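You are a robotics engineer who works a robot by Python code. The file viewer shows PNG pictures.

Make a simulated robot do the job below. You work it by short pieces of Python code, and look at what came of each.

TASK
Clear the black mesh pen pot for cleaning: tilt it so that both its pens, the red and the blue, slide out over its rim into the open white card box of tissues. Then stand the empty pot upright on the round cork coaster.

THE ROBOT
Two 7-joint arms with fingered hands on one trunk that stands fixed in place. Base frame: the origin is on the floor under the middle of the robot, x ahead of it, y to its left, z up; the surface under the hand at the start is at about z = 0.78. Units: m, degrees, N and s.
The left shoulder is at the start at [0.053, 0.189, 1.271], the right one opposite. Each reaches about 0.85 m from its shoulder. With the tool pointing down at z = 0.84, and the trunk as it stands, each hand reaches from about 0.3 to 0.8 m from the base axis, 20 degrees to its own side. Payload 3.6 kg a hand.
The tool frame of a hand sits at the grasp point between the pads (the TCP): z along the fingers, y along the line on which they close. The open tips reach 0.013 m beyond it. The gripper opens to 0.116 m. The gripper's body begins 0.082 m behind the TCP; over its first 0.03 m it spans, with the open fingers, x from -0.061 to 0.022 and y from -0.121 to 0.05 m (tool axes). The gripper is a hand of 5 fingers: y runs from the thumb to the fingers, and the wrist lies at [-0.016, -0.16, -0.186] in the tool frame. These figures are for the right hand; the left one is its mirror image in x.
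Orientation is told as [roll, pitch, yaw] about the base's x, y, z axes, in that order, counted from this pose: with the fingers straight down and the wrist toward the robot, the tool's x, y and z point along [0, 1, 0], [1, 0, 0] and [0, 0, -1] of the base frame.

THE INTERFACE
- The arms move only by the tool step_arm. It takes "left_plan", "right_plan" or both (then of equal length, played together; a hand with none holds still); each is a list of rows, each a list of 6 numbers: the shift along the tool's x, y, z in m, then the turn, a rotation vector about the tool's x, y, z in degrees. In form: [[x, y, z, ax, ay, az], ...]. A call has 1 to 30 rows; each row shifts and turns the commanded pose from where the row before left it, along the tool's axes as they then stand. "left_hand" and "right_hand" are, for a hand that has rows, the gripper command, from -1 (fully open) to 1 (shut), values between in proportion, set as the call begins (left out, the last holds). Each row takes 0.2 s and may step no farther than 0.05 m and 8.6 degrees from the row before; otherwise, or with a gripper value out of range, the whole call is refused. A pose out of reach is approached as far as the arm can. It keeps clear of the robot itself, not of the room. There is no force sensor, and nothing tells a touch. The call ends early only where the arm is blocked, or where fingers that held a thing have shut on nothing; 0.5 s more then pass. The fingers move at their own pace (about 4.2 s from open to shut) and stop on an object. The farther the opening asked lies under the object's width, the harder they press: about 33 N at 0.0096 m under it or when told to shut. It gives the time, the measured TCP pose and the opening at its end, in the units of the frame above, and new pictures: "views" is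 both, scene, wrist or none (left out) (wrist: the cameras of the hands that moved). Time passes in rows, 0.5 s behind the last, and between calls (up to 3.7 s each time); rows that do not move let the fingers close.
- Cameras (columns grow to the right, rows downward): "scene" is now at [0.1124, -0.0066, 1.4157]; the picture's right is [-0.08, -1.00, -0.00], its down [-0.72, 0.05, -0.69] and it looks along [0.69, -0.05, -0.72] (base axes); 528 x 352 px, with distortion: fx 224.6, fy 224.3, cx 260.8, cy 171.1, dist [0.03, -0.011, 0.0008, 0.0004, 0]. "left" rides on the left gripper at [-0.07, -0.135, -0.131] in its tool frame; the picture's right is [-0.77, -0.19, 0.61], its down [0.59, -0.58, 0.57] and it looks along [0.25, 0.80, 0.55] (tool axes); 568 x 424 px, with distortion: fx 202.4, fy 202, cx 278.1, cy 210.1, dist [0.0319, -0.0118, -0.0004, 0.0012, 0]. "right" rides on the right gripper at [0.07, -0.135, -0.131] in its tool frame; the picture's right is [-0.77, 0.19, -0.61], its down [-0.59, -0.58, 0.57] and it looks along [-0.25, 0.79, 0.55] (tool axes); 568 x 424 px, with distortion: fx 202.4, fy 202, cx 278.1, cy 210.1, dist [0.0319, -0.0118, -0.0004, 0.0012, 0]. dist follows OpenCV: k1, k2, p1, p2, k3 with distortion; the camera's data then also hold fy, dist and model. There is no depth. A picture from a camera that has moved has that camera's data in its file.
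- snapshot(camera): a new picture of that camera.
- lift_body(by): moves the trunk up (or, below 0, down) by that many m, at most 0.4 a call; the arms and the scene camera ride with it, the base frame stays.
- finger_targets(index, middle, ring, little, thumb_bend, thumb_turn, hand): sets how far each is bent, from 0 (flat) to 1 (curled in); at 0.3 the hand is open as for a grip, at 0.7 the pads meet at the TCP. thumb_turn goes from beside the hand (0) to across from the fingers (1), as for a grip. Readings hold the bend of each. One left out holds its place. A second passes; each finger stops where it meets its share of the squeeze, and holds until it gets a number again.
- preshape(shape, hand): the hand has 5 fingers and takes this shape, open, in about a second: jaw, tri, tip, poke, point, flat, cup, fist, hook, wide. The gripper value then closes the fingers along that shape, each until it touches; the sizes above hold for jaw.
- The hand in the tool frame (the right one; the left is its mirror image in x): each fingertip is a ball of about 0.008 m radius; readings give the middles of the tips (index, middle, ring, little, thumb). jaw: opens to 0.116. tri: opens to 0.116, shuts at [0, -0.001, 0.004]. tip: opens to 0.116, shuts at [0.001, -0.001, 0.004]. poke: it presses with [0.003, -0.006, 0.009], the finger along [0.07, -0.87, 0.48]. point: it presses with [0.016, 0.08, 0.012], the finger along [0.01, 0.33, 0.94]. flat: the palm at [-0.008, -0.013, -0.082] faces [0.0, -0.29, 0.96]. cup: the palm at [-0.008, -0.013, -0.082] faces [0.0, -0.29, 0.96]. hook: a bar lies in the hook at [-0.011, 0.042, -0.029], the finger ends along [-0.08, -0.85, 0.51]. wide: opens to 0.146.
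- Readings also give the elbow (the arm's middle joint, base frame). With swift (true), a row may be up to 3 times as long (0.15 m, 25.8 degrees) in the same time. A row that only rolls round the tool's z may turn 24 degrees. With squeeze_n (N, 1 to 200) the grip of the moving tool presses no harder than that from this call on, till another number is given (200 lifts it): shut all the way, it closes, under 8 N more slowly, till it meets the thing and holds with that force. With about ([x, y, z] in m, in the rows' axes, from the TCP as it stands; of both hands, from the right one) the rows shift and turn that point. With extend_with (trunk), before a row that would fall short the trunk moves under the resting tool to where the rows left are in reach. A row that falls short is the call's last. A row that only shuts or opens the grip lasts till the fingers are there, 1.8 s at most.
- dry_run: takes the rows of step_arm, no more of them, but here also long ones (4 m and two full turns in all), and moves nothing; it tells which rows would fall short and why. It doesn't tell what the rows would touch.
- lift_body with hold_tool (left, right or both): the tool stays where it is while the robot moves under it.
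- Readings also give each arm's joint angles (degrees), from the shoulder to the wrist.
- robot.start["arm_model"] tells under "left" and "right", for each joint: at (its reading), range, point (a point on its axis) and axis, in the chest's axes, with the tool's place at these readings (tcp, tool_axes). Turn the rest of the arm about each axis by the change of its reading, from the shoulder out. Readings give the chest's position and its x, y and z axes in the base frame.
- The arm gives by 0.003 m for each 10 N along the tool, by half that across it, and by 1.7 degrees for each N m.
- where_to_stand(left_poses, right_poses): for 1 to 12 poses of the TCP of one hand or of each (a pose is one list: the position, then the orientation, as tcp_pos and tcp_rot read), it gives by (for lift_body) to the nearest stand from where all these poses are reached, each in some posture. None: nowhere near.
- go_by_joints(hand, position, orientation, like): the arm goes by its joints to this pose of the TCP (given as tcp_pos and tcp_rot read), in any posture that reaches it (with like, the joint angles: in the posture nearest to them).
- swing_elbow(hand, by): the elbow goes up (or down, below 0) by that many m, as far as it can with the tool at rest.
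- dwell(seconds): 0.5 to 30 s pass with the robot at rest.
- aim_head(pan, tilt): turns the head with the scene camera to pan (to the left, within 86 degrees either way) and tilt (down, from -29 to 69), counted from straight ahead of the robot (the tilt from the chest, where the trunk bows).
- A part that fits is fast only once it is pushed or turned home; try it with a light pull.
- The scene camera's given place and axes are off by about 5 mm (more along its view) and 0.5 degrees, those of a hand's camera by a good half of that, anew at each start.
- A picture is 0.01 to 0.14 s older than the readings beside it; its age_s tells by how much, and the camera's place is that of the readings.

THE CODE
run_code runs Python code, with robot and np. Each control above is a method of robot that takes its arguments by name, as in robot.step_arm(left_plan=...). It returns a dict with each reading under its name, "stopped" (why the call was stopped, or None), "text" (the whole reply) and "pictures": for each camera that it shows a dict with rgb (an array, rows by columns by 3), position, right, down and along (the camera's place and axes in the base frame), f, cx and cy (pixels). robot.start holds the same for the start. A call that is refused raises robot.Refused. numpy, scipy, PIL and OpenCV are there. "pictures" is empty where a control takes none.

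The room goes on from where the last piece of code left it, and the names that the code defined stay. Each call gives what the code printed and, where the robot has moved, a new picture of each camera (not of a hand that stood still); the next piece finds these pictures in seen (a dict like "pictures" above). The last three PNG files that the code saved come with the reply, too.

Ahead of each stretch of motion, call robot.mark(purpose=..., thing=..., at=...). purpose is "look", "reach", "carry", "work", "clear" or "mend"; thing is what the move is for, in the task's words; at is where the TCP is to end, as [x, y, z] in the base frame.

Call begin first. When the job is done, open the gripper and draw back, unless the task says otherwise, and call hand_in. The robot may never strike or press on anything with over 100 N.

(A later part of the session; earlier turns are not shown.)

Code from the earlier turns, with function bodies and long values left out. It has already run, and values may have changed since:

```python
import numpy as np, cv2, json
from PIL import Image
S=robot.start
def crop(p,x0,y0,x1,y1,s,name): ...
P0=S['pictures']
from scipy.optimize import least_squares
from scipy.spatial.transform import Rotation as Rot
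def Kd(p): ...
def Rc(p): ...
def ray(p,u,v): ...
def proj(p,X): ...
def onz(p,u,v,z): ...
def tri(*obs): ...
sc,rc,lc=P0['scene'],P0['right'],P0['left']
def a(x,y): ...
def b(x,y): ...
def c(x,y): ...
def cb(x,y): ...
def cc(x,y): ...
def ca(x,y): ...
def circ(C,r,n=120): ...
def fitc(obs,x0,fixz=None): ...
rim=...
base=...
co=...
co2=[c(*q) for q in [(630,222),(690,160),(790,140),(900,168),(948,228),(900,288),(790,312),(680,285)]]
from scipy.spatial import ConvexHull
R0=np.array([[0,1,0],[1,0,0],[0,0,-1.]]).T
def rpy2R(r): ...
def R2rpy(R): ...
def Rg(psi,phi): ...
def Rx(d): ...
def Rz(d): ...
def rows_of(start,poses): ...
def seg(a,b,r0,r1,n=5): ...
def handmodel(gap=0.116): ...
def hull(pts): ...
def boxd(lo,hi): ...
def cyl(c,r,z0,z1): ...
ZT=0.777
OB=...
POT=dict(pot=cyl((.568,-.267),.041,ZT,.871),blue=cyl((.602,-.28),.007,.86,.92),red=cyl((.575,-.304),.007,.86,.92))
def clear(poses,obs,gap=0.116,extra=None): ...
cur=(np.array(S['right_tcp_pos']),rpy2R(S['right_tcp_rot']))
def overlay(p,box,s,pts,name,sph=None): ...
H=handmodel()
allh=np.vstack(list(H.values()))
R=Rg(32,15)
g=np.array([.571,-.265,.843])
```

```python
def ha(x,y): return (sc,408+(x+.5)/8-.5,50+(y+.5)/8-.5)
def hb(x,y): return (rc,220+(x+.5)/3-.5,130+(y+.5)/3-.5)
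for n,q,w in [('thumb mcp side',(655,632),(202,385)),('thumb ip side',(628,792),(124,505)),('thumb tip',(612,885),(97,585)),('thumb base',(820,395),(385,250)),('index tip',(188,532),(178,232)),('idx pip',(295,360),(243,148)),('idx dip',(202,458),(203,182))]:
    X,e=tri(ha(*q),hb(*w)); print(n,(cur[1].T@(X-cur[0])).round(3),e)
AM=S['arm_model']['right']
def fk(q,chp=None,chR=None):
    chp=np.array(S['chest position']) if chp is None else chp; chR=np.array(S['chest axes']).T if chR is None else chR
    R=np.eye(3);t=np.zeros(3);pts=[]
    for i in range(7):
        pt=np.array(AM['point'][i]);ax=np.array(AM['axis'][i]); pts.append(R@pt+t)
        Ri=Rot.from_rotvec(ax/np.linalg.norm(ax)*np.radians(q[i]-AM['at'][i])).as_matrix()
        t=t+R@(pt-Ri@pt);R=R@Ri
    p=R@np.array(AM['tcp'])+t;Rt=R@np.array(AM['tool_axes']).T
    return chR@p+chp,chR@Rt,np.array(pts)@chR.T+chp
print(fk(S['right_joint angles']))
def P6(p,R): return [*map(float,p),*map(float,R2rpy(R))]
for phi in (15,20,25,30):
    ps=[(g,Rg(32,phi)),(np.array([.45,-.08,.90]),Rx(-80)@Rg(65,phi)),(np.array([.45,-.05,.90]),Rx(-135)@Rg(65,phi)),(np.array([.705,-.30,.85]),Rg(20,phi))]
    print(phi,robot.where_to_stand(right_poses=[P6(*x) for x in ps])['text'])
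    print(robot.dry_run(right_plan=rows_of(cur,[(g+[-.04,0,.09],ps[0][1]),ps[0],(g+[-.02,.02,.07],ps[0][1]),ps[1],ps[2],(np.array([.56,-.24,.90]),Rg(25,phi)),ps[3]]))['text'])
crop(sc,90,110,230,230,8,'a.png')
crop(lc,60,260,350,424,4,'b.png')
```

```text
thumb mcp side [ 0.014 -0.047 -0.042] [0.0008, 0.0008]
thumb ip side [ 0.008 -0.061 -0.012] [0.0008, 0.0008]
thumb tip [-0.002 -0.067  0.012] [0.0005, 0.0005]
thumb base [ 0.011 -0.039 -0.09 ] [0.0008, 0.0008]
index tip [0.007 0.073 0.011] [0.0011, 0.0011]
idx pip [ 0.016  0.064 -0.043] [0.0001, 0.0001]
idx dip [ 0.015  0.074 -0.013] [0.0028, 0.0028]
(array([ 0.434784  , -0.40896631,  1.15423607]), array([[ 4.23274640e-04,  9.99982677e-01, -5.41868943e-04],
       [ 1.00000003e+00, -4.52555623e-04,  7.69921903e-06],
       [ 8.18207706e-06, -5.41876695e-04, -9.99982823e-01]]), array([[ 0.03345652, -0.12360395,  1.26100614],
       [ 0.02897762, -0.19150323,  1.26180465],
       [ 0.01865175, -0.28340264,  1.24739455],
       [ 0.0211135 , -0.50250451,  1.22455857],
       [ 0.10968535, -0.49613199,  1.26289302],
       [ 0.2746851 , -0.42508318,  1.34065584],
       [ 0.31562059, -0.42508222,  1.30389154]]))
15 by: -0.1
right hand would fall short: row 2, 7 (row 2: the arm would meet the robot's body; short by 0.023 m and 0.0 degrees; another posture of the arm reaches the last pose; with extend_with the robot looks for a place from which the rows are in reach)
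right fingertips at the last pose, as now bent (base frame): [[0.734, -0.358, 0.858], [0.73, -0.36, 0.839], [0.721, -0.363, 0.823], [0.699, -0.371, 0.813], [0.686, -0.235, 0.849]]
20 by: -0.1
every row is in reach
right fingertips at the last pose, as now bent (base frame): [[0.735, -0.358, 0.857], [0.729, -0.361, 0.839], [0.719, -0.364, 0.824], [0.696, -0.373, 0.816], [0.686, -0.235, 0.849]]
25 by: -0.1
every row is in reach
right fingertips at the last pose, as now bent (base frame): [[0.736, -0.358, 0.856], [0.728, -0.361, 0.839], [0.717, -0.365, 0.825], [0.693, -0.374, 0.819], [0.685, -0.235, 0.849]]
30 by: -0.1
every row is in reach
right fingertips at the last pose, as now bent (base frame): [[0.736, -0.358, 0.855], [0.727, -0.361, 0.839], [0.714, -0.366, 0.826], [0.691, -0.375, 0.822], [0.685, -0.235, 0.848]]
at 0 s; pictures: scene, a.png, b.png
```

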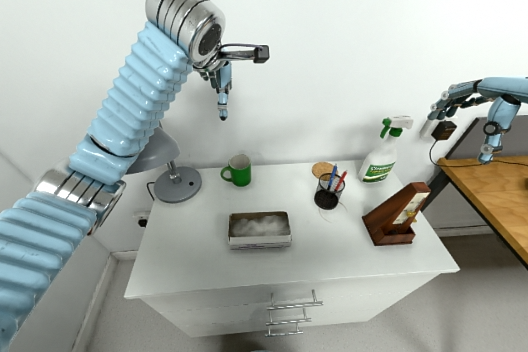

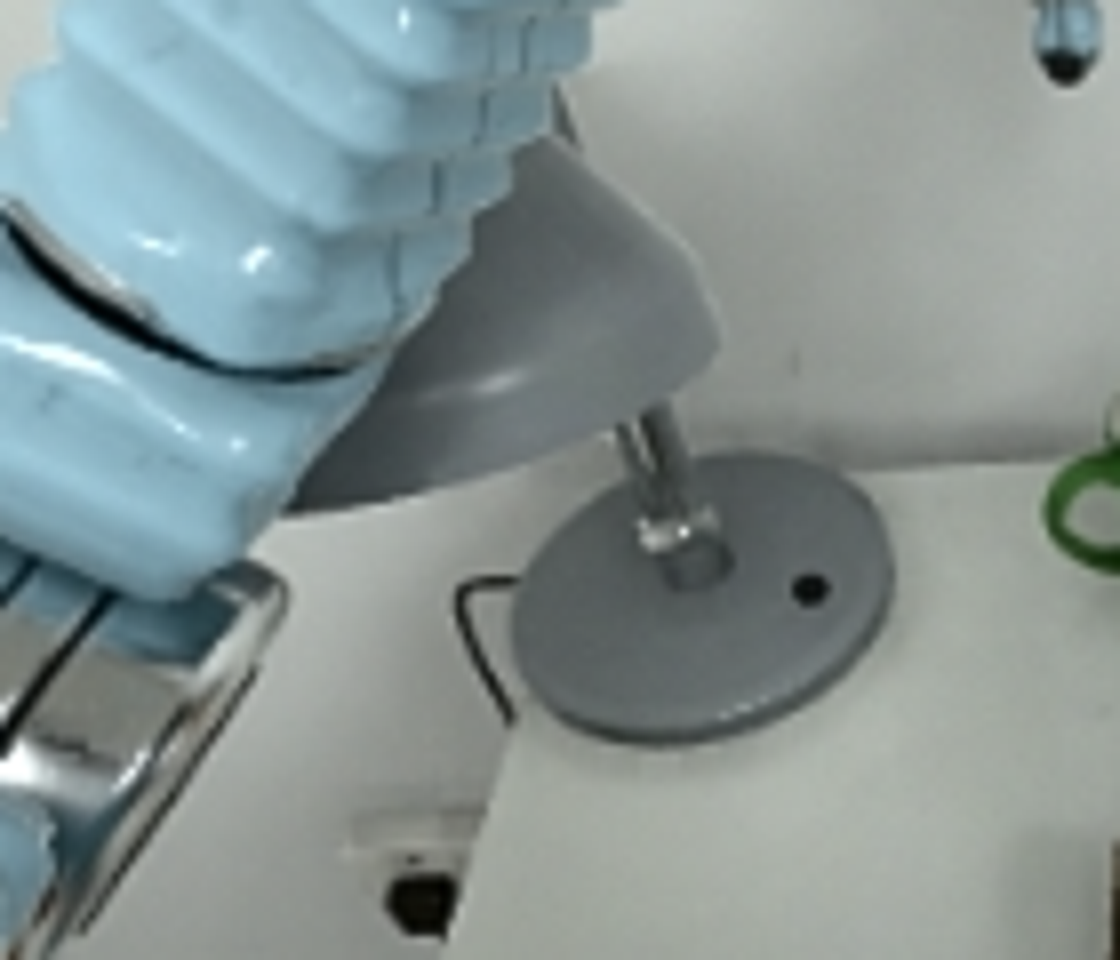

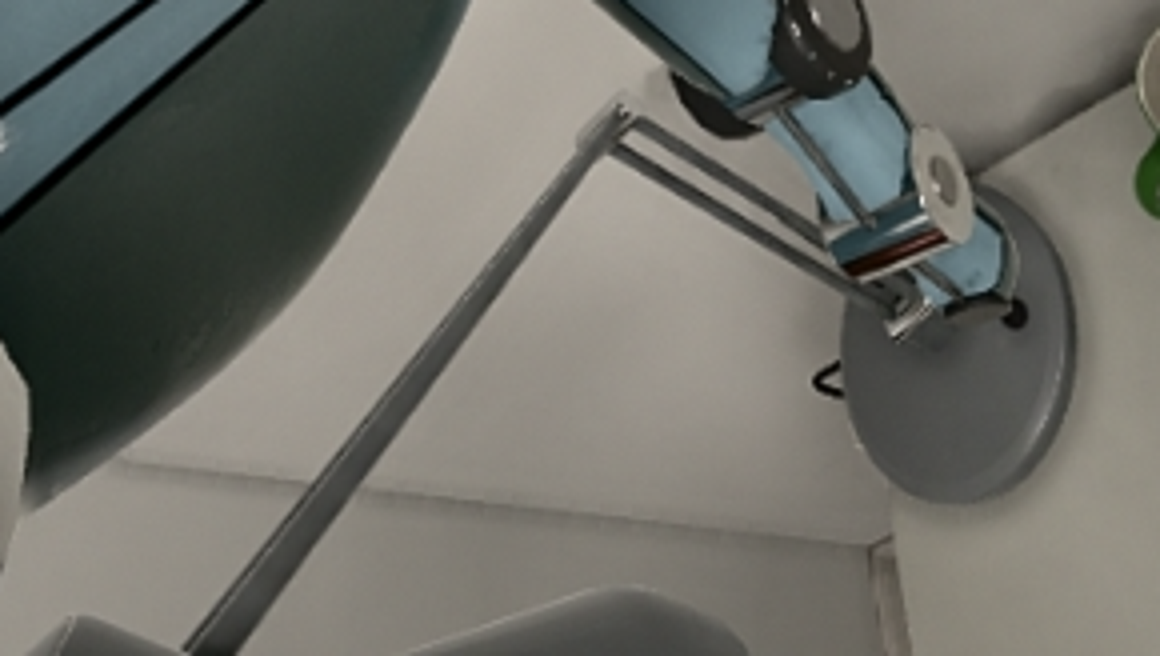

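```python
def la(x,y): return (sc,90+(x+.5)/8-.5,110+(y+.5)/8-.5)
def lb(x,y): return (lc,60+(x+.5)/4-.5,260+(y+.5)/4-.5)
print('button',tri(la(810,590),lb(1015,315)),'pivot',tri(la(680,530),lb(910,315)))
print('shade',tri(la(715,320),lb(690,610)),tri(la(700,270),lb(630,590)),tri(la(718,345),lb(745,650)))
for q in [(620,110),(215,650),(80,615)]:
    o,r=ray(*lb(*q)); print(q,[(o+r*(y-o[1])/r[1]).round(3) for y in (.2,.23,.26)])
def handmodel(gap=0.116):
    d=(0.116-gap)/2; H={}
    f=[]
    for x,dz in [(0.009,0),(-0.01,0),(-0.028,-0.004),(-0.05,-0.02)]:
        ch=[(x,0.028,-0.08+dz*.4),(x,0.067-d*.4+dz*.5,-0.047+dz*.6),(x,0.074-d*.8+dz*.3,-0.015+dz),(x,0.07-d*1.2,0.005+dz)]
        f+=seg(ch[0],ch[1],.013,.011)+seg(ch[1],ch[2],.011,.01)+seg(ch[2],ch[3],.01,.008)
    H['fing']=np.array(f)
    H['thumb']=np.array(seg((0,-.039,-.09),(0,-.05+d*.5,-.042),.018,.014)+seg((0,-.05+d*.5,-.042),(0,-.062+d*.8,-.012),.014,.011)+seg((0,-.062+d*.8,-.012),(0,-.067+d,.004),.011,.008))
    H['palm']=np.array(sum([seg((x,.02,-.085),(x,-.06,-.108),.017,.024) for x in (-.042,-.018,.004)],[]))
    H['wrist']=np.array(seg((-.016,-.085,-.118),(-.016,-.16,-.186),.04,.06))
    H['cam']=np.array([(.07,-.135,-.131,.028)])
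    return H
from scipy.interpolate import CubicSpline
def bez(P,t):
    P=[np.array(x,float) for x in P]
    while len(P)>1: P=[P[i]*(1-t)+P[i+1]*t for i in range(len(P)-1)]
    return P[0]
def ease(t): return t*t*(3-2*t)
def sl(Ra,Rb,t): return Ra@Rot.from_rotvec(Rot.from_matrix(Ra.T@Rb).as_rotvec()*t).as_matrix()
def steps(rows):
    r=np.array(rows); return np.linalg.norm(r[:,:3],axis=1).max().round(4),np.linalg.norm(r[:,3:],axis=1).max().round(2),len(r)
PHI=23; PSI=30
RG=Rg(PSI,PHI); g=np.array([.570,-.266,.84])
pre=np.array([.505,-.27,.935])
N=20
path=[]
for i in range(1,N+1):
    t=i/N; t=0.6*ease(t)+0.4*t
    path.append((bez([cur[0],(.47,-.28,1.12),pre],t),sl(cur[1],RG,t)))
rows=rows_of(cur,path); print(steps(rows)); print(clear(path,{**OB,**POT}))
p2=[(bez([pre,(.53,-.27,.86),g],t),RG) for t in np.linspace(0,1,9)[1:]]
print(clear(p2,{**OB,**POT}))
print(robot.dry_run(right_plan=rows_of(cur,path+p2))['text'])
def ik(p,R,q0,w=0.002):
    lo,hi=np.array(AM['range']).T
    def f(q):
        pp,RR,_=fk(q); return np.r_[(pp-p)*100,Rot.from_matrix(RR.T@R).as_rotvec()*30,(q-q0)*w]
    return least_squares(f,np.clip(q0,lo+.1,hi-.1),bounds=(lo,hi)).x
q=np.array(S['right_joint angles'])
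for i,(p,R) in enumerate(path+p2+[(np.array([.705,-.30,.846]),Rg(22,PHI))]):
    q=ik(p,R,q)
    if i%4==3 or i>27: print(q.round(0),fk(q)[2][[3,5]].round(3).tolist())
```

```text
button (array([0.6554, 0.2046, 0.8   ]), [0.0, 0.0]) pivot (array([0.6707, 0.2574, 0.8285]), [0.0008, 0.0008])
shade (array([0.5089, 0.1536, 1.0959]), [0.0127, 0.0127]) (array([0.5113, 0.1535, 1.1132]), [0.0136, 0.0136]) (array([0.503 , 0.1513, 1.0865]), [0.0081, 0.0081])
(620, 110) [array([0.668, 0.2  , 1.104]), array([0.694, 0.23 , 1.08 ]), array([0.721, 0.26 , 1.055])]
(215, 650) [array([0.516, 0.2  , 1.19 ]), array([0.523, 0.23 , 1.177]), array([0.531, 0.26 , 1.164])]
(80, 615) [array([0.521, 0.2  , 1.215]), array([0.528, 0.23 , 1.205]), array([0.536, 0.26 , 1.195])]
(np.float64(0.0183), np.float64(5.67), 20)
{'table': (0.11, 'fing', 19), 'wall': (0.202, 'fing', 19), 'metro': (0.019, 'fing', 13), 'spray': (0.103, 'fing', 10), 'box': (0.123, 'thumb', 19), 'mug': (0.267, 'thumb', 19), 'pot': (0.045, 'fing', 19), 'blue': (0.06, 'fing', 19), 'red': (0.028, 'fing', 19)}
{'table': (0.015, 'fing', 7), 'wall': (0.137, 'fing', 7), 'metro': (0.011, 'fing', 4), 'spray': (0.068, 'fing', 7), 'box': (0.068, 'wrist', 7), 'mug': (0.218, 'thumb', 7), 'pot': (0.006, 'thumb', 7), 'blue': (0.029, 'fing', 6), 'red': (0.007, 'fing', 3)}
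every row is in reach
right fingertips at the last pose, as now bent (base frame): [[0.61, -0.318, 0.847], [0.604, -0.322, 0.829], [0.594, -0.328, 0.814], [0.572, -0.34, 0.808], [0.54, -0.205, 0.839]]
[-11.  76.  33. 128.  65. -66.  41.] [[0.021, -0.498, 1.197], [0.267, -0.396, 1.31]]
[ -6.  62.  21. 137.  42. -67.  65.] [[0.028, -0.472, 1.121], [0.258, -0.348, 1.245]]
[ -6.  37.   7. 138.  11. -64.  79.] [[0.017, -0.384, 1.014], [0.255, -0.293, 1.153]]
[-10.  13.   1. 129. -13. -47.  89.] [[-0.011, -0.265, 0.96], [0.261, -0.246, 1.057]]
[-11.  -2.   4. 117. -25. -32.  97.] [[-0.013, -0.183, 0.951], [0.271, -0.22, 0.993]]
[ -6.  -6.   9. 101. -31. -19. 100.] [[0.016, -0.163, 0.95], [0.3, -0.219, 0.932]]
[  3. -10.  16.  88. -36. -11. 101.] [[0.06, -0.147, 0.952], [0.336, -0.216, 0.898]]
[ 29.   5.   9.  51. -79. -26. 160.] [[0.206, -0.207, 0.996], [0.48, -0.218, 0.904]]
at 0 s; pictures: scene
```

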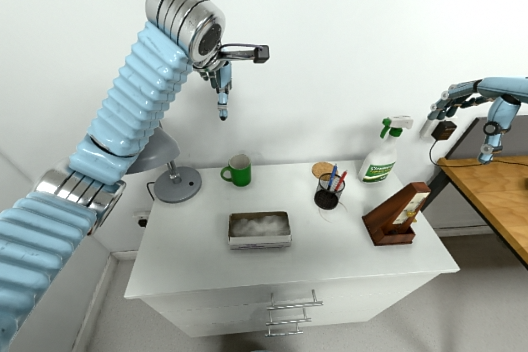

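```python
pre=np.array([.555,-.266,.965])
N=20
path=[]
for i in range(1,N+1):
    t=i/N; t=0.6*ease(t)+0.4*t
    path.append((bez([cur[0],(.52,-.275,1.13),pre],t),sl(cur[1],RG,t)))
rows=rows_of(cur,path); print(steps(rows)); print(clear(path,{**OB,**POT}))
p2=[(bez([pre,(.565,-.266,.89),g],t),RG) for t in np.linspace(0,1,9)[1:]]
print(clear(p2,{**OB,**POT}))
print(robot.dry_run(right_plan=rows_of(cur,path+p2))['text'])
```

```text
(np.float64(0.0173), np.float64(5.67), 20)
{'table': (0.14, 'fing', 19), 'wall': (0.152, 'fing', 19), 'metro': (0.032, 'fing', 19), 'spray': (0.071, 'fing', 12), 'box': (0.145, 'thumb', 19), 'mug': (0.243, 'thumb', 19), 'pot': (0.057, 'fing', 19), 'blue': (0.044, 'fing', 19), 'red': (0.02, 'fing', 19)}
{'table': (0.015, 'fing', 7), 'wall': (0.137, 'fing', 7), 'metro': (0.016, 'fing', 7), 'spray': (0.068, 'fing', 7), 'box': (0.068, 'wrist', 7), 'mug': (0.218, 'thumb', 7), 'pot': (0.006, 'thumb', 7), 'blue': (0.028, 'fing', 4), 'red': (0.014, 'fing', 0)}
every row is in reach
right fingertips at the last pose, as now bent (base frame): [[0.61, -0.318, 0.846], [0.603, -0.322, 0.829], [0.593, -0.328, 0.814], [0.572, -0.34, 0.807], [0.539, -0.205, 0.838]]
at 0 s; pictures: scene
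```

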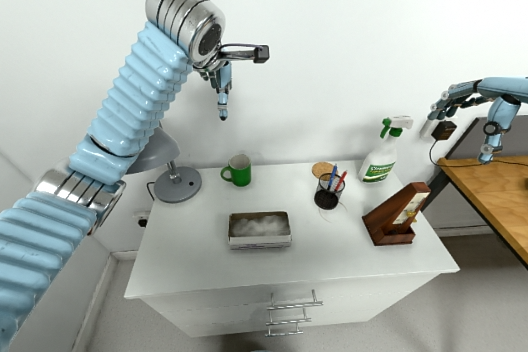

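```python
pre=np.array([.560,-.267,.965])
path=[]
for i in range(1,N+1):
    t=i/N; t=0.6*ease(t)+0.4*t
    path.append((bez([cur[0],(.52,-.275,1.13),pre],t),sl(cur[1],RG,t)))
def go(poses,**kw):
    global cur,last
    r=robot.step_arm(right_plan=rows_of(cur,poses),**kw); last=r
    cur=poses[-1]
    m=np.array(r['right_tcp_pos']); M=rpy2R(r['right_tcp_rot'])
    print(r['text']); print('stopped',r['stopped'],'err',(m-cur[0]).round(4),Rot.from_matrix(M@cur[1].T).as_rotvec(degrees=True).round(2))
    return r
robot.mark(purpose='reach',thing='black mesh pen pot',at=[float(x) for x in g])
r=go(path)
```

```text
time: 4.5
left_tcp_pos: [0.5972, 0.0408, 1.1613]
left_tcp_rot: [0.0, 0.0, 0.0]
left_finger_gap: 0.116
left_shape: jaw
left_bend: [0.3, 0.3, 0.3, 0.3, 0.3, 0.98]
left_fingertips: [[-0.0093, 0.0661, 0.004], [0.0098, 0.0658, 0.0046], [0.0283, 0.0665, -0.0003], [0.0435, 0.0653, -0.0203], [0.0005, -0.0668, 0.0038]]
left_joint angles: [63.3, 23.2, -23.8, 104.5, 20.8, -107.1, 43.4]
left_elbow: [0.3368, 0.2451, 1.1521]
right_tcp_pos: [0.5604, -0.2651, 0.9653]
right_tcp_rot: [66.8, -0.1, -59.8]
right_finger_gap: 0.1159
right_shape: jaw
right_bend: [0.3, 0.3, 0.3, 0.3, 0.3, 0.98]
right_fingertips: [[0.0085, 0.0666, 0.005], [-0.0102, 0.0656, 0.0045], [-0.0275, 0.066, 0.0], [-0.0437, 0.0665, -0.0198], [0.0003, -0.0678, 0.0036]]
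right_joint angles: [-0.1, 12.1, -4.6, 113.9, -29.7, -45.4, 113.3]
right_elbow: [0.0473, -0.2574, 0.9523]
right joints allow a turn about the tool's z of: [80.0, -30.0]
trunk travel left (down, up): [-0.455, 0.308]
chest position: [0.014, 0.0008, 1.2616]
chest axes: [[0.9988, 0.0, -0.049], [0.0, 1.0, 0.0002], [0.049, -0.0002, 0.9988]]
head pan, tilt: [-4.3, 46.4]
stopped None err [0.0004 0.0019 0.0003] [-0.19  0.12  0.2 ]
at 4 s; pictures: scene, right
```

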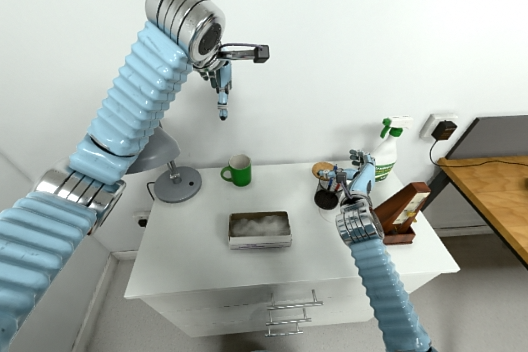

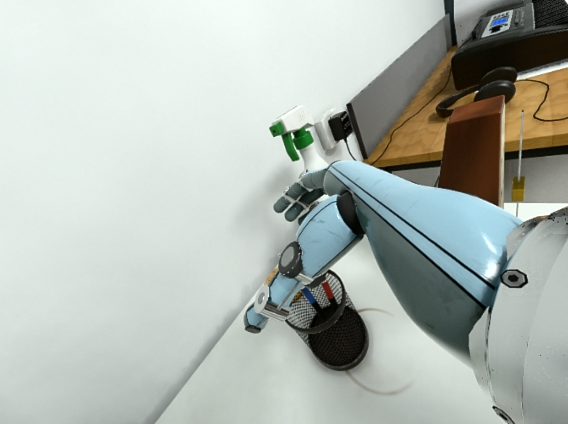

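```python
r1=seen['right']; s1=seen['scene']
overlay(r1,(240,250,390,390),8,[(circ((.568,-.267,.869),.0395,60),(255,0,0)),(circ((.568,-.267,.777),.04,60),(0,255,0)),(circ((.702,-.301,.782),.05,40),(0,0,255))],'a.png')
```

```text
at 4 s; pictures: a.png
```

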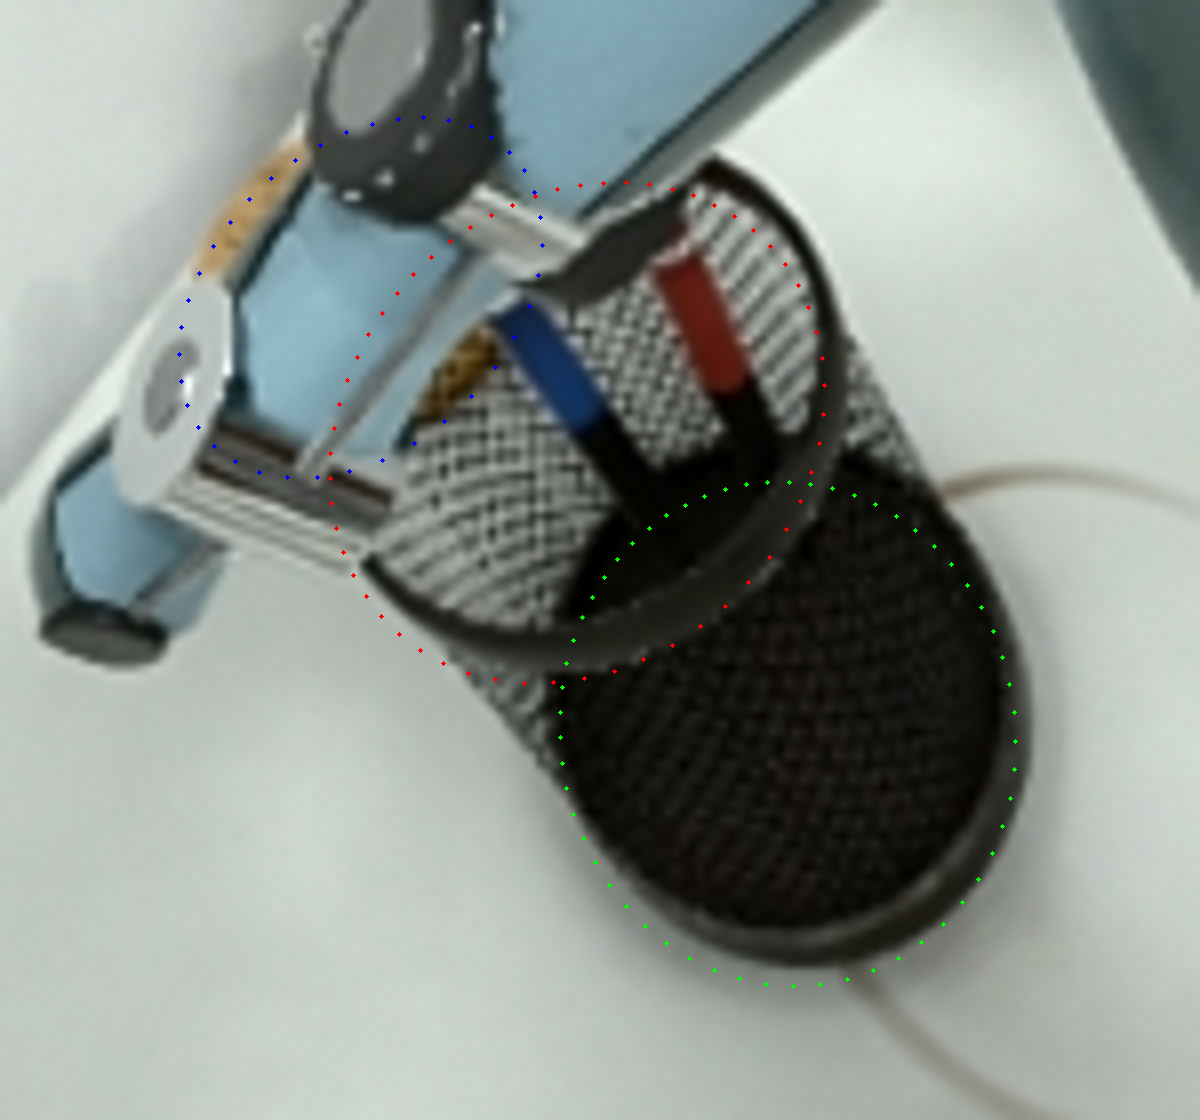

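```python
def d1(x,y): return (r1,240+(x+.5)/8-.5,250+(y+.5)/8-.5)
for p,n in [(sc,0),(s1,0),(rc,1),(r1,1),(lc,2)]: p['id']=n
rim1=rim+[d1(*q) for q in [(370,570),(440,625),(540,648),(640,625),(740,560),(815,460),(832,350),(790,235),(712,170)]]
base1=base+[d1(*q) for q in [(590,835),(660,915),(740,958),(820,966),(910,935),(990,850),(1028,750),(1015,630),(965,530)]]
pts=[[a(680,320),b(432,194)],[a(733,353),b(446,270)],[a(1057,413),b(592,593)],[a(1120,411),b(688,645)],[a(1152,455),b(645,745)],[a(155,570),c(372,1045)],[cb(865,200),c(895,865),ca(245,440)],[a(199,310),c(135,518)],[a(932,110),b(878,163),(r1,276.5,128.5)],[a(910,188),b(825,255),(r1,296,159.5)],[cc(482,505),b(342,320),d1(592,425)],[cc(575,565),d1(732,390)],[la(810,590),lb(1015,315)],[la(680,530),lb(910,315)]]
tpts=[[a(873,727),b(160,912)],[a(1060,716),b(447,1036)]]
edge=[a(0,348),a(400,322),a(800,298),c(0,552),c(500,272),c(930,10),b(245,2),b(715,318),d1(0,503),(r1,157,423)]
def adj(p,x):
    e=x[6*p['id']:6*p['id']+6]; R=Rc(p); q=dict(p); q['position']=np.array(p['position'])+R@e[:3]
    R2=R@Rot.from_rotvec(e[3:]).as_matrix(); q['right'],q['down'],q['along']=R2.T; return q
def tri2(obs):
    A=np.zeros((3,3));bb=np.zeros(3)
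    for p,u,v in obs:
        o,r=ray(p,u,v); M=np.eye(3)-np.outer(r,r);A+=M;bb+=M@o
    return np.linalg.solve(A,bb)
def cres(obs,x,C,r):
    out=[]
    for p,u,v in obs:
        q=adj(p,x); X=onz(q,u,v,C[2]); out.append((np.linalg.norm(X[:2]-C[:2])-r)/np.linalg.norm(X-q['position'])*q['f'])
    return out
def F(x):
    px,py,zr,rr,rb,zt,cx,cy,cr,ex,es=x[18:]
    res=list(x[:18]/np.r_[.004,.004,.007,[.006]*3,[.0025]*3,[.004]*3,[.0025]*3,[.004]*3]*.6)
    res+=cres(rim1,x,np.array([px,py,zr]),rr)+cres(base1,x,np.array([px,py,zt+.002]),rb)+cres(co+co2,x,np.array([cx,cy,zt+.004]),cr)
    for ob in pts+tpts:
        o2=[(adj(p,x),u,v) for p,u,v in ob]; X=tri2(o2)
        if any(ob is t for t in tpts): X[2]=zt+.002
        for q,u,v in o2: res+=list(proj(q,X)[0]-[u,v])
    for p,u,v in edge:
        X=onz(adj(p,x),u,v,zt); res.append((X[0]-ex-es*(X[1]+.3))/.006)
    return res
sol=least_squares(F,np.r_[np.zeros(18),.568,-.27,.869,.039,.04,.777,.70,-.30,.05,.755,0],loss='soft_l1',x_scale=.005)
CX=sol.x; print(CX[:18].reshape(3,6).round(4)); print(dict(zip('px,py,zr,rr,rb,zt,cx,cy,cr,ex,es'.split(','),CX[18:].round(4)))); print(np.std(sol.fun))
for ob in pts: print(tri2([(adj(p,CX),u,v) for p,u,v in ob]).round(3))
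```

```text
[[ 0.0017 -0.0032  0.0007  0.0022  0.0025  0.0021]
 [-0.      0.0001 -0.0005 -0.0007 -0.001   0.0004]
 [-0.001  -0.0012  0.0003  0.0005 -0.0009 -0.0054]]
{'px': np.float64(0.5642), 'py': np.float64(-0.2683), 'zr': np.float64(0.8771), 'rr': np.float64(0.039), 'rb': np.float64(0.0404), 'zt': np.float64(0.7844), 'cx': np.float64(0.7001), 'cy': np.float64(-0.3027), 'cr': np.float64(0.0499), 'ex': np.float64(0.7532), 'es': np.float64(-0.0077)}
0.25251411413504643
[ 0.598 -0.281  0.925]
[ 0.571 -0.305  0.923]
[ 0.449 -0.402  0.999]
[ 0.45  -0.435  0.996]
[ 0.422 -0.435  0.996]
[0.494 0.052 0.844]
[ 0.49  -0.116  0.844]
[0.679 0.021 0.879]
[ 0.646 -0.417  1.039]
[ 0.649 -0.429  0.98 ]
[ 0.587 -0.277  0.832]
[ 0.569 -0.295  0.83 ]
[0.652 0.198 0.812]
[0.667 0.249 0.84 ]
at 4 s; pictures: none, as the robot has not moved
```

```python
ZT=0.784
OB=dict(table=boxd((.305,-.57,0),(.76,.5,ZT)),wall=boxd((.757,-2,0),(1,2,3)),
 metro=hull([(x,y,ZT) for x in(.388,.492) for y in(-.364,-.48)]+[(x,y,1.0) for x in(.42,.453) for y in(-.40,-.437)]),
 spray=boxd((.615,-.54,ZT),(.71,-.41,1.06)),box=boxd((.395,-.12,ZT),(.502,.06,.845)),mug=cyl((.679,.021),.045,ZT,.88))
POT=dict(pot=cyl((.5642,-.2683),.041,ZT,.88),blue=cyl((.598,-.281),.007,.86,.927),red=cyl((.571,-.305),.007,.86,.925))
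g=np.array([.5665,-.2678,.846])
p2=[(bez([cur[0],(.566,-.268,.90),g],0.6*ease(t)+0.4*t),RG) for t in np.linspace(0,1,10)[1:]]
print(clear(p2,{**OB,**POT}),steps(rows_of(cur,p2)))
d=robot.dry_run(right_plan=rows_of(cur,p2))['text']; print(d)
if 'every row' in d: r=go(p2)
```

```text
{'table': (0.014, 'fing', 8), 'wall': (0.14, 'fing', 8), 'metro': (0.014, 'fing', 8), 'spray': (0.064, 'fing', 6), 'box': (0.07, 'wrist', 8), 'mug': (0.217, 'thumb', 8), 'pot': (0.006, 'thumb', 8), 'blue': (0.029, 'fing', 3), 'red': (0.018, 'fing', 1)} (np.float64(0.0172), np.float64(0.0), 9)
every row is in reach
right fingertips at the last pose, as now bent (base frame): [[0.606, -0.32, 0.852], [0.6, -0.324, 0.835], [0.59, -0.33, 0.82], [0.569, -0.342, 0.813], [0.536, -0.207, 0.844]]
time: 6.8
left_tcp_pos: [0.5972, 0.0409, 1.1614]
left_tcp_rot: [0.0, 0.0, 0.0]
left_finger_gap: 0.116
left_shape: jaw
left_bend: [0.3, 0.3, 0.3, 0.3, 0.3, 0.98]
left_fingertips: [[-0.0093, 0.0661, 0.004], [0.0098, 0.0658, 0.0046], [0.0283, 0.0665, -0.0003], [0.0435, 0.0653, -0.0203], [0.0005, -0.0668, 0.0038]]
left_joint angles: [63.2, 23.2, -23.8, 104.5, 20.8, -107.0, 43.5]
left_elbow: [0.338, 0.2455, 1.1523]
right_tcp_pos: [0.5657, -0.2679, 0.8454]
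right_tcp_rot: [66.8, -0.1, -59.8]
right_finger_gap: 0.1159
right_shape: jaw
right_bend: [0.3, 0.3, 0.3, 0.3, 0.3, 0.98]
right_fingertips: [[0.0085, 0.0666, 0.005], [-0.0102, 0.0656, 0.0045], [-0.0275, 0.066, 0.0], [-0.0437, 0.0665, -0.0198], [0.0003, -0.0678, 0.0036]]
right_joint angles: [-0.1, 10.9, -7.1, 90.3, -54.9, -29.1, 142.2]
right_elbow: [0.0481, -0.2488, 0.9538]
right joints allow a turn about the tool's z of: [150.0, 0.0]
trunk travel left (down, up): [-0.455, 0.308]
chest position: [0.0139, 0.0008, 1.2618]
chest axes: [[0.9988, 0.0, -0.0489], [0.0, 1.0, 0.0001], [0.0489, -0.0001, 0.9988]]
head pan, tilt: [-4.3, 46.4]
stopped None err [-0.0008 -0.0001 -0.0006] [-0.19  0.12  0.2 ]
at 7 s; pictures: scene, right
```

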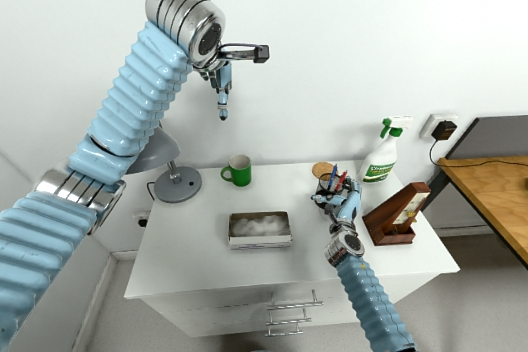

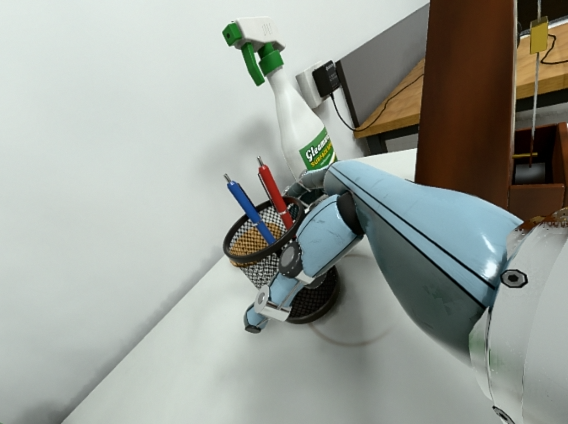

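```python
r2=seen['right']; s2=seen['scene']; r2['id']=1; s2['id']=0
overlay(adj(r2,CX),(205,145,365,340),6,[(circ((.5642,-.2683,.8771),.039,60),(255,0,0)),(circ((.5642,-.2683,.7864),.0404,60),(0,255,0)),(circ((.700,-.3027,.7884),.05,40),(0,0,255))],'a.png')
crop(s2,290,150,400,270,9,'b.png')
```

```text
at 7 s; pictures: a.png, b.png
```

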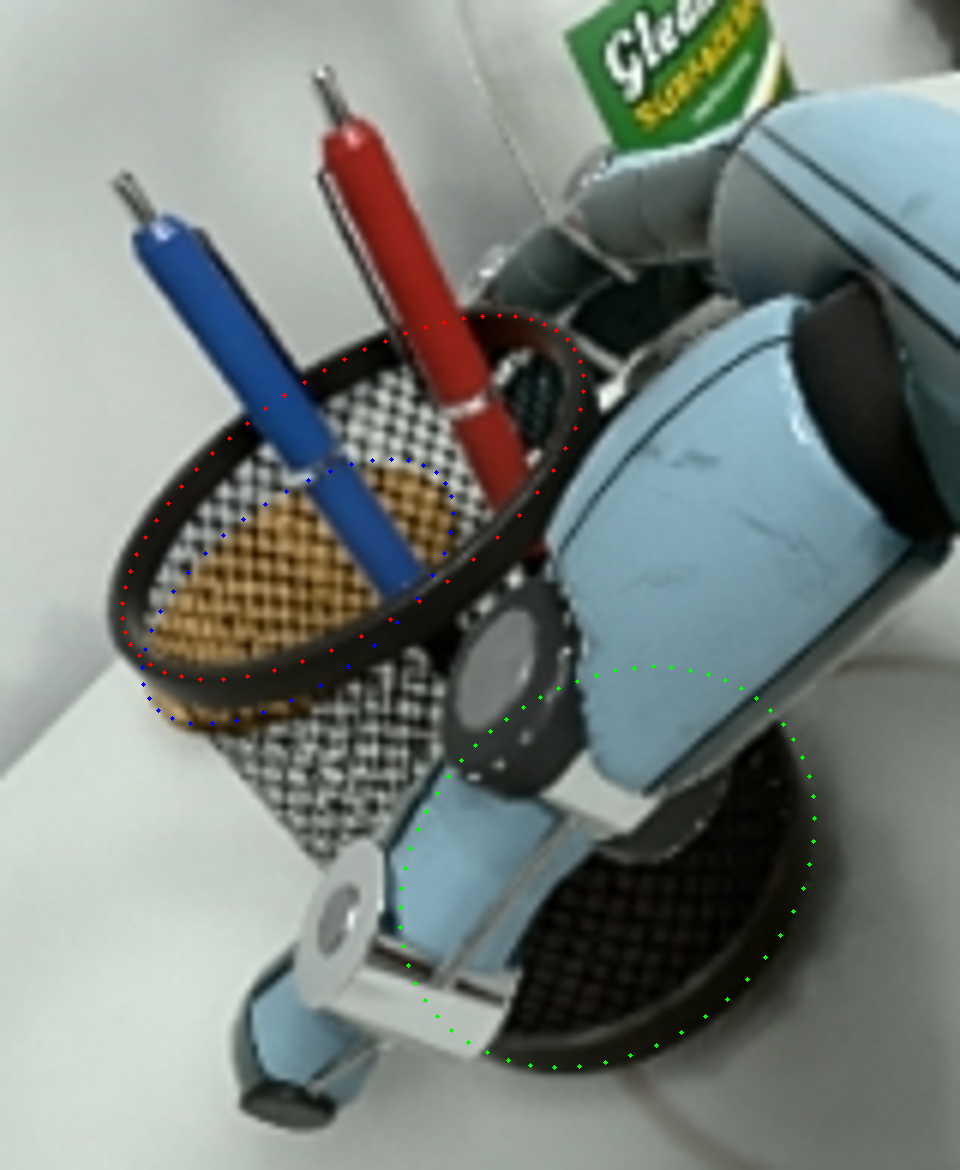

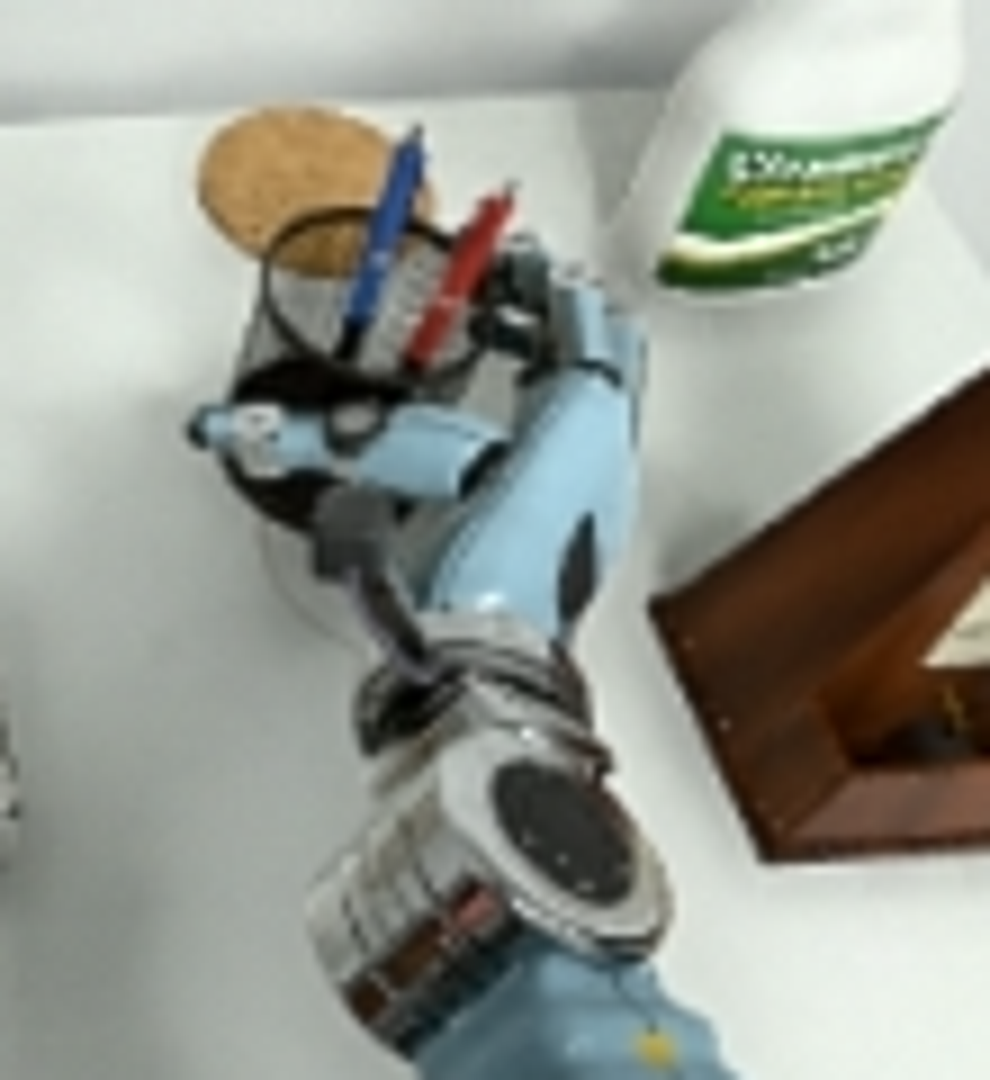

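```python
r=go([cur],right_hand=1,squeeze_n=16,views='both')
r3=r['pictures']['right']; r3['id']=1
overlay(adj(r3,CX),(205,145,365,340),6,[(circ((.5642,-.2683,.8771),.039,60),(255,0,0)),(circ((.5642,-.2683,.7864),.0404,60),(0,255,0))],'a.png')
crop(r['pictures']['scene'],290,150,400,270,9,'b.png')
```

```text
time: 8.7
left_tcp_pos: [0.5972, 0.0409, 1.1613]
left_tcp_rot: [0.0, 0.0, 0.0]
left_finger_gap: 0.116
left_shape: jaw
left_bend: [0.3, 0.3, 0.3, 0.3, 0.3, 0.98]
left_fingertips: [[-0.0093, 0.0661, 0.004], [0.0098, 0.0658, 0.0046], [0.0283, 0.0665, -0.0003], [0.0435, 0.0653, -0.0203], [0.0005, -0.0668, 0.0038]]
left_joint angles: [63.2, 23.2, -23.8, 104.5, 20.8, -107.0, 43.5]
left_elbow: [0.338, 0.2455, 1.1523]
right_tcp_pos: [0.5659, -0.2679, 0.8453]
right_tcp_rot: [66.7, -0.2, -59.8]
right_finger_gap: 0.0842
right_shape: jaw
right_bend: [0.42, 0.42, 0.44, 0.46, 0.4, 0.99]
right_fingertips: [[0.0082, 0.0478, 0.0047], [-0.0099, 0.0485, 0.0039], [-0.0268, 0.0471, -0.0013], [-0.0441, 0.0461, -0.0163], [-0.0008, -0.0524, 0.0037]]
right_joint angles: [-0.1, 10.8, -7.1, 90.2, -55.0, -29.1, 142.2]
right_elbow: [0.0481, -0.2488, 0.9538]
right joints allow a turn about the tool's z of: [150.0, 0.0]
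trunk travel left (down, up): [-0.455, 0.308]
chest position: [0.0139, 0.0009, 1.2618]
chest axes: [[0.9988, 0.0, -0.0488], [0.0, 1.0, 0.0001], [0.0488, -0.0001, 0.9988]]
head pan, tilt: [-4.3, 46.4]
stopped None err [-0.0006 -0.0001 -0.0007] [-0.32  0.16  0.2 ]
at 9 s; pictures: scene, right, a.png, b.png
```

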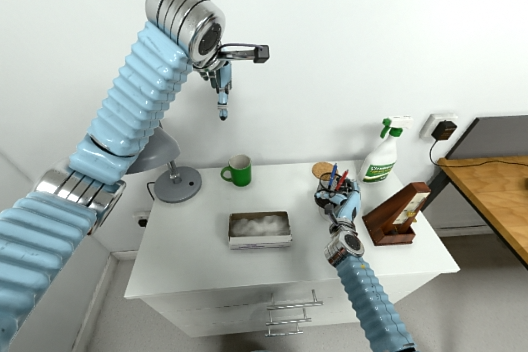

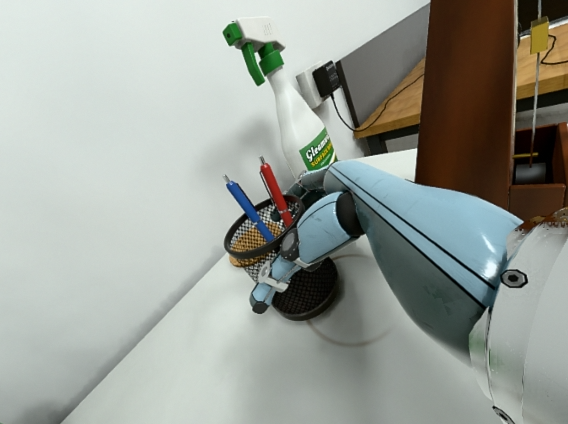

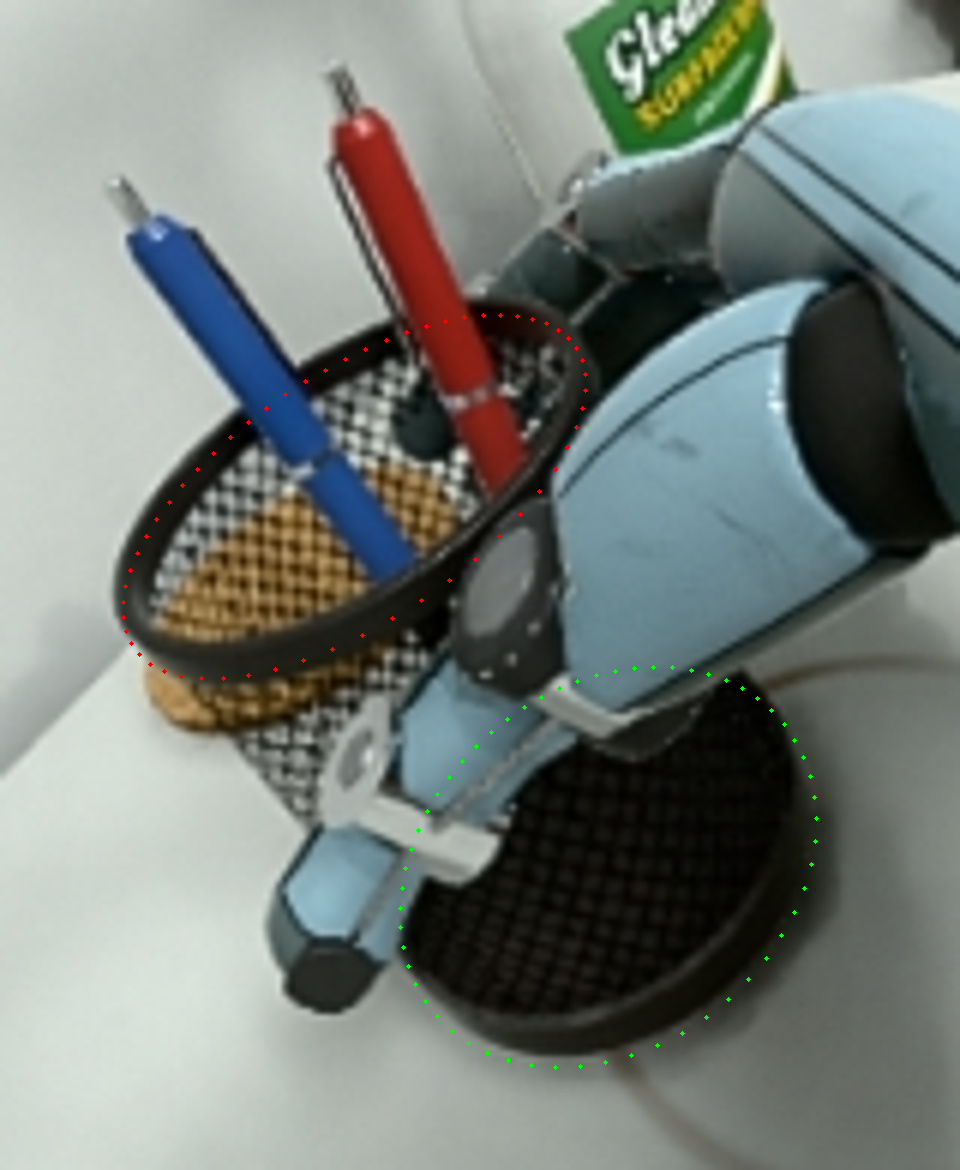

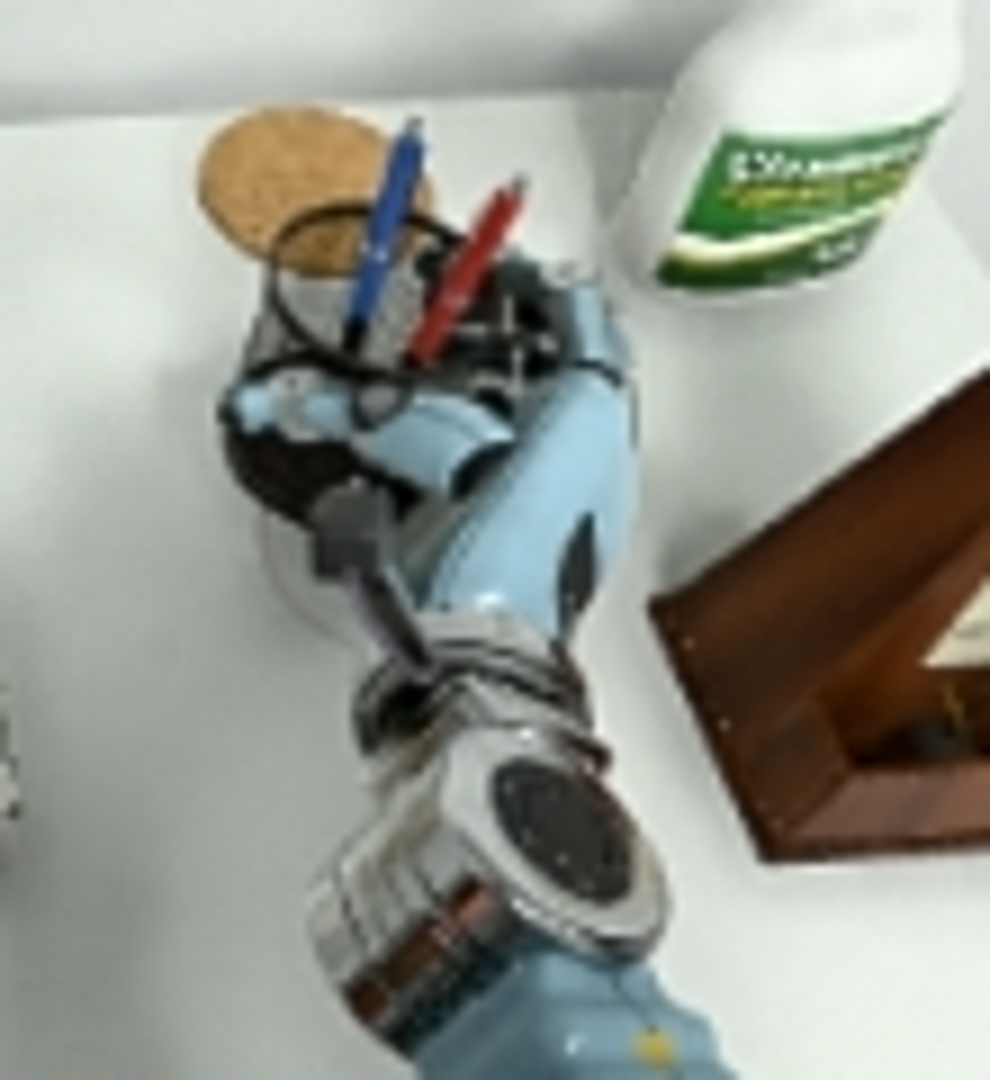

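```python
def tcp_of(r): return np.array(r['right_tcp_pos']),rpy2R(r['right_tcp_rot'])
T3=tcp_of(r)
# wrist camera expressed in the tool frame
q=adj(r3,CX); WC=dict(q); WC['position']=T3[1].T@(q['position']-T3[0]); WC['right'],WC['down'],WC['along']=(T3[1].T@Rc(q)).T
def w(x,y): return (205+(x+.5)/6-.5,145+(y+.5)/6-.5)
def ring(B,u,h,r,n=720):
    e1=np.cross(u,[0,1,0]);e1/=np.linalg.norm(e1);e2=np.cross(u,e1);t=np.linspace(0,2*np.pi,n)
    return B+h*u+r*(np.outer(np.cos(t),e1)+np.outer(np.sin(t),e2))
def sd_px(cam,X,uv):
    poly=proj(cam,X).astype(np.float32)
    return [-cv2.pointPolygonTest(poly,(float(u),float(v)),True) for u,v in uv]
def potres(B,u,shape,ob):
    ht,hb_,rt,rb=shape
    return sd_px(WC,ring(B,u,ht,rt),[w(*q) for q in ob[0]])+sd_px(WC,ring(B,u,hb_,rt),[w(*q) for q in ob[1]])+sd_px(WC,ring(B,u,0.001,rb),[w(*q) for q in ob[2]])
ob2=[[(110,610),(130,540),(185,470),(240,420),(330,360),(385,333),(500,308),(560,328)],[(160,692),(230,708),(320,682),(400,645)],[(490,1053),(570,1072),(650,1053),(730,1002),(790,925),(814,835),(795,750)]]
ob3=[[(115,590),(135,525),(190,455),(240,408),(330,348),(385,322),(500,297),(560,315)],[(160,668),(230,685),(320,660),(400,622)],[(405,950),(450,1015),(510,1047),(570,1055),(650,1037),(730,985),(790,905),(812,820),(795,745)]]
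Bw=np.array([.5642,-.2683,.7844]); B0=T3[1].T@(Bw-T3[0]); u0=T3[1].T@np.array([0,0,1.])
s=least_squares(lambda x:potres(B0+x[4:],u0,x[:4],ob2)+list(x[4:]/.002*.5),[.093,.087,.0405,.0405,0,0,0],diff_step=None,x_scale=.001,jac=lambda x:__import__('scipy').optimize.approx_fprime(x,lambda y:np.array(potres(B0+y[4:],u0,y[:4],ob2)+list(y[4:]/.002*.5)),1e-4))
SH=s.x[:4]; B0=B0+s.x[4:]; print('shape',SH.round(4),s.x[4:].round(4),np.round(s.fun,1))
from scipy.optimize import approx_fprime
def fitpot(ob):
    def un(x):
        u=u0+x[3]*np.array([0,1,0])+x[4]*np.cross(u0,[0,1,0]); return B0+x[:3],u/np.linalg.norm(u)
    f=lambda x:np.array(potres(*un(x),SH,ob))
    s=least_squares(f,np.zeros(5),jac=lambda x:approx_fprime(x,f,1e-4),x_scale=[.001]*3+[.02]*2)
    B,u=un(s.x); print('B',B.round(4),'u',u.round(3),'tilt',np.degrees(s.x[3:]).round(1),'rms',np.std(s.fun).round(2)); return B,u
B,u=fitpot(ob3); print(T3[0]+T3[1]@B,T3[1]@u)
for n,qq in dict(FL=(180,235),FR=(862,200),NR=(905,480),NL=(180,505)).items():
    p_,u_,v_=cb(*qq); print(n,onz(adj(p_,CX),u_,v_,0.844).round(3))
for n,qq in dict(NLb=(185,660),NRb=(905,620)).items():
    p_,u_,v_=cb(*qq); print(n,onz(adj(p_,CX),u_,v_,ZT).round(3))
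for qq in [(245,440),(0,275),(0,575)]:
    p_,u_,v_=ca(*qq); print('R top',onz(adj(p_,CX),u_,v_,.844).round(3))
for qq in [(328,570),(0,790)]:
    p_,u_,v_=ca(*qq); print('R bot',onz(adj(p_,CX),u_,v_,ZT).round(3))
for qq in [(378,1055),(890,880),(952,940),(400,1095)]:
    p_,u_,v_=c(*qq); print('L top in',onz(adj(p_,CX),u_,v_,.844).round(3))
print('pens',tri2([(adj(p_,CX),u_,v_) for p_,u_,v_ in [a(680,320),b(432,194),(r2,*w(120,175))]]),tri2([(adj(p_,CX),u_,v_) for p_,u_,v_ in [a(733,353),b(446,270),(r2,*w(320,68))]]))
crop(lc,400,350,568,424,7,'a.png')
```

```text
shape [0.094  0.0898 0.04   0.0398] [-0.0001 -0.0006  0.0004] [-0.   0.4 -0.  -0.1 -0.1  0.1  0.1 -0.5  0.1  0.6 -0.4 -0.2 -0.6  0.1
 -0.   0.   0.2  0.2  0.3 -0.  -0.1  0.1]
B [-0.0558  0.0005  0.0224] u [ 0.919  0.012 -0.395] tilt [0.5 0. ] rms 0.28
[ 0.56498259 -0.26925241  0.785144  ] [ 0.0049072  -0.00678203  0.99996496]
FL [0.492 0.055 0.844]
FR [ 0.489 -0.115  0.844]
NR [ 0.412 -0.113  0.844]
NL [0.419 0.054 0.844]
NLb [0.41  0.058 0.784]
NRb [ 0.407 -0.118  0.784]
R top [ 0.49  -0.116  0.844]
R top [ 0.494 -0.064  0.844]
R top [ 0.448 -0.116  0.844]
R bot [ 0.499 -0.12   0.784]
R bot [ 0.435 -0.123  0.784]
L top in [0.491 0.051 0.844]
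L top in [ 0.487 -0.111  0.844]
L top in [ 0.471 -0.112  0.844]
L top in [0.481 0.051 0.844]
pens [ 0.59760821 -0.28096482  0.92524899] [ 0.56897206 -0.30483116  0.92504791]
at 9 s; pictures: a.png
```

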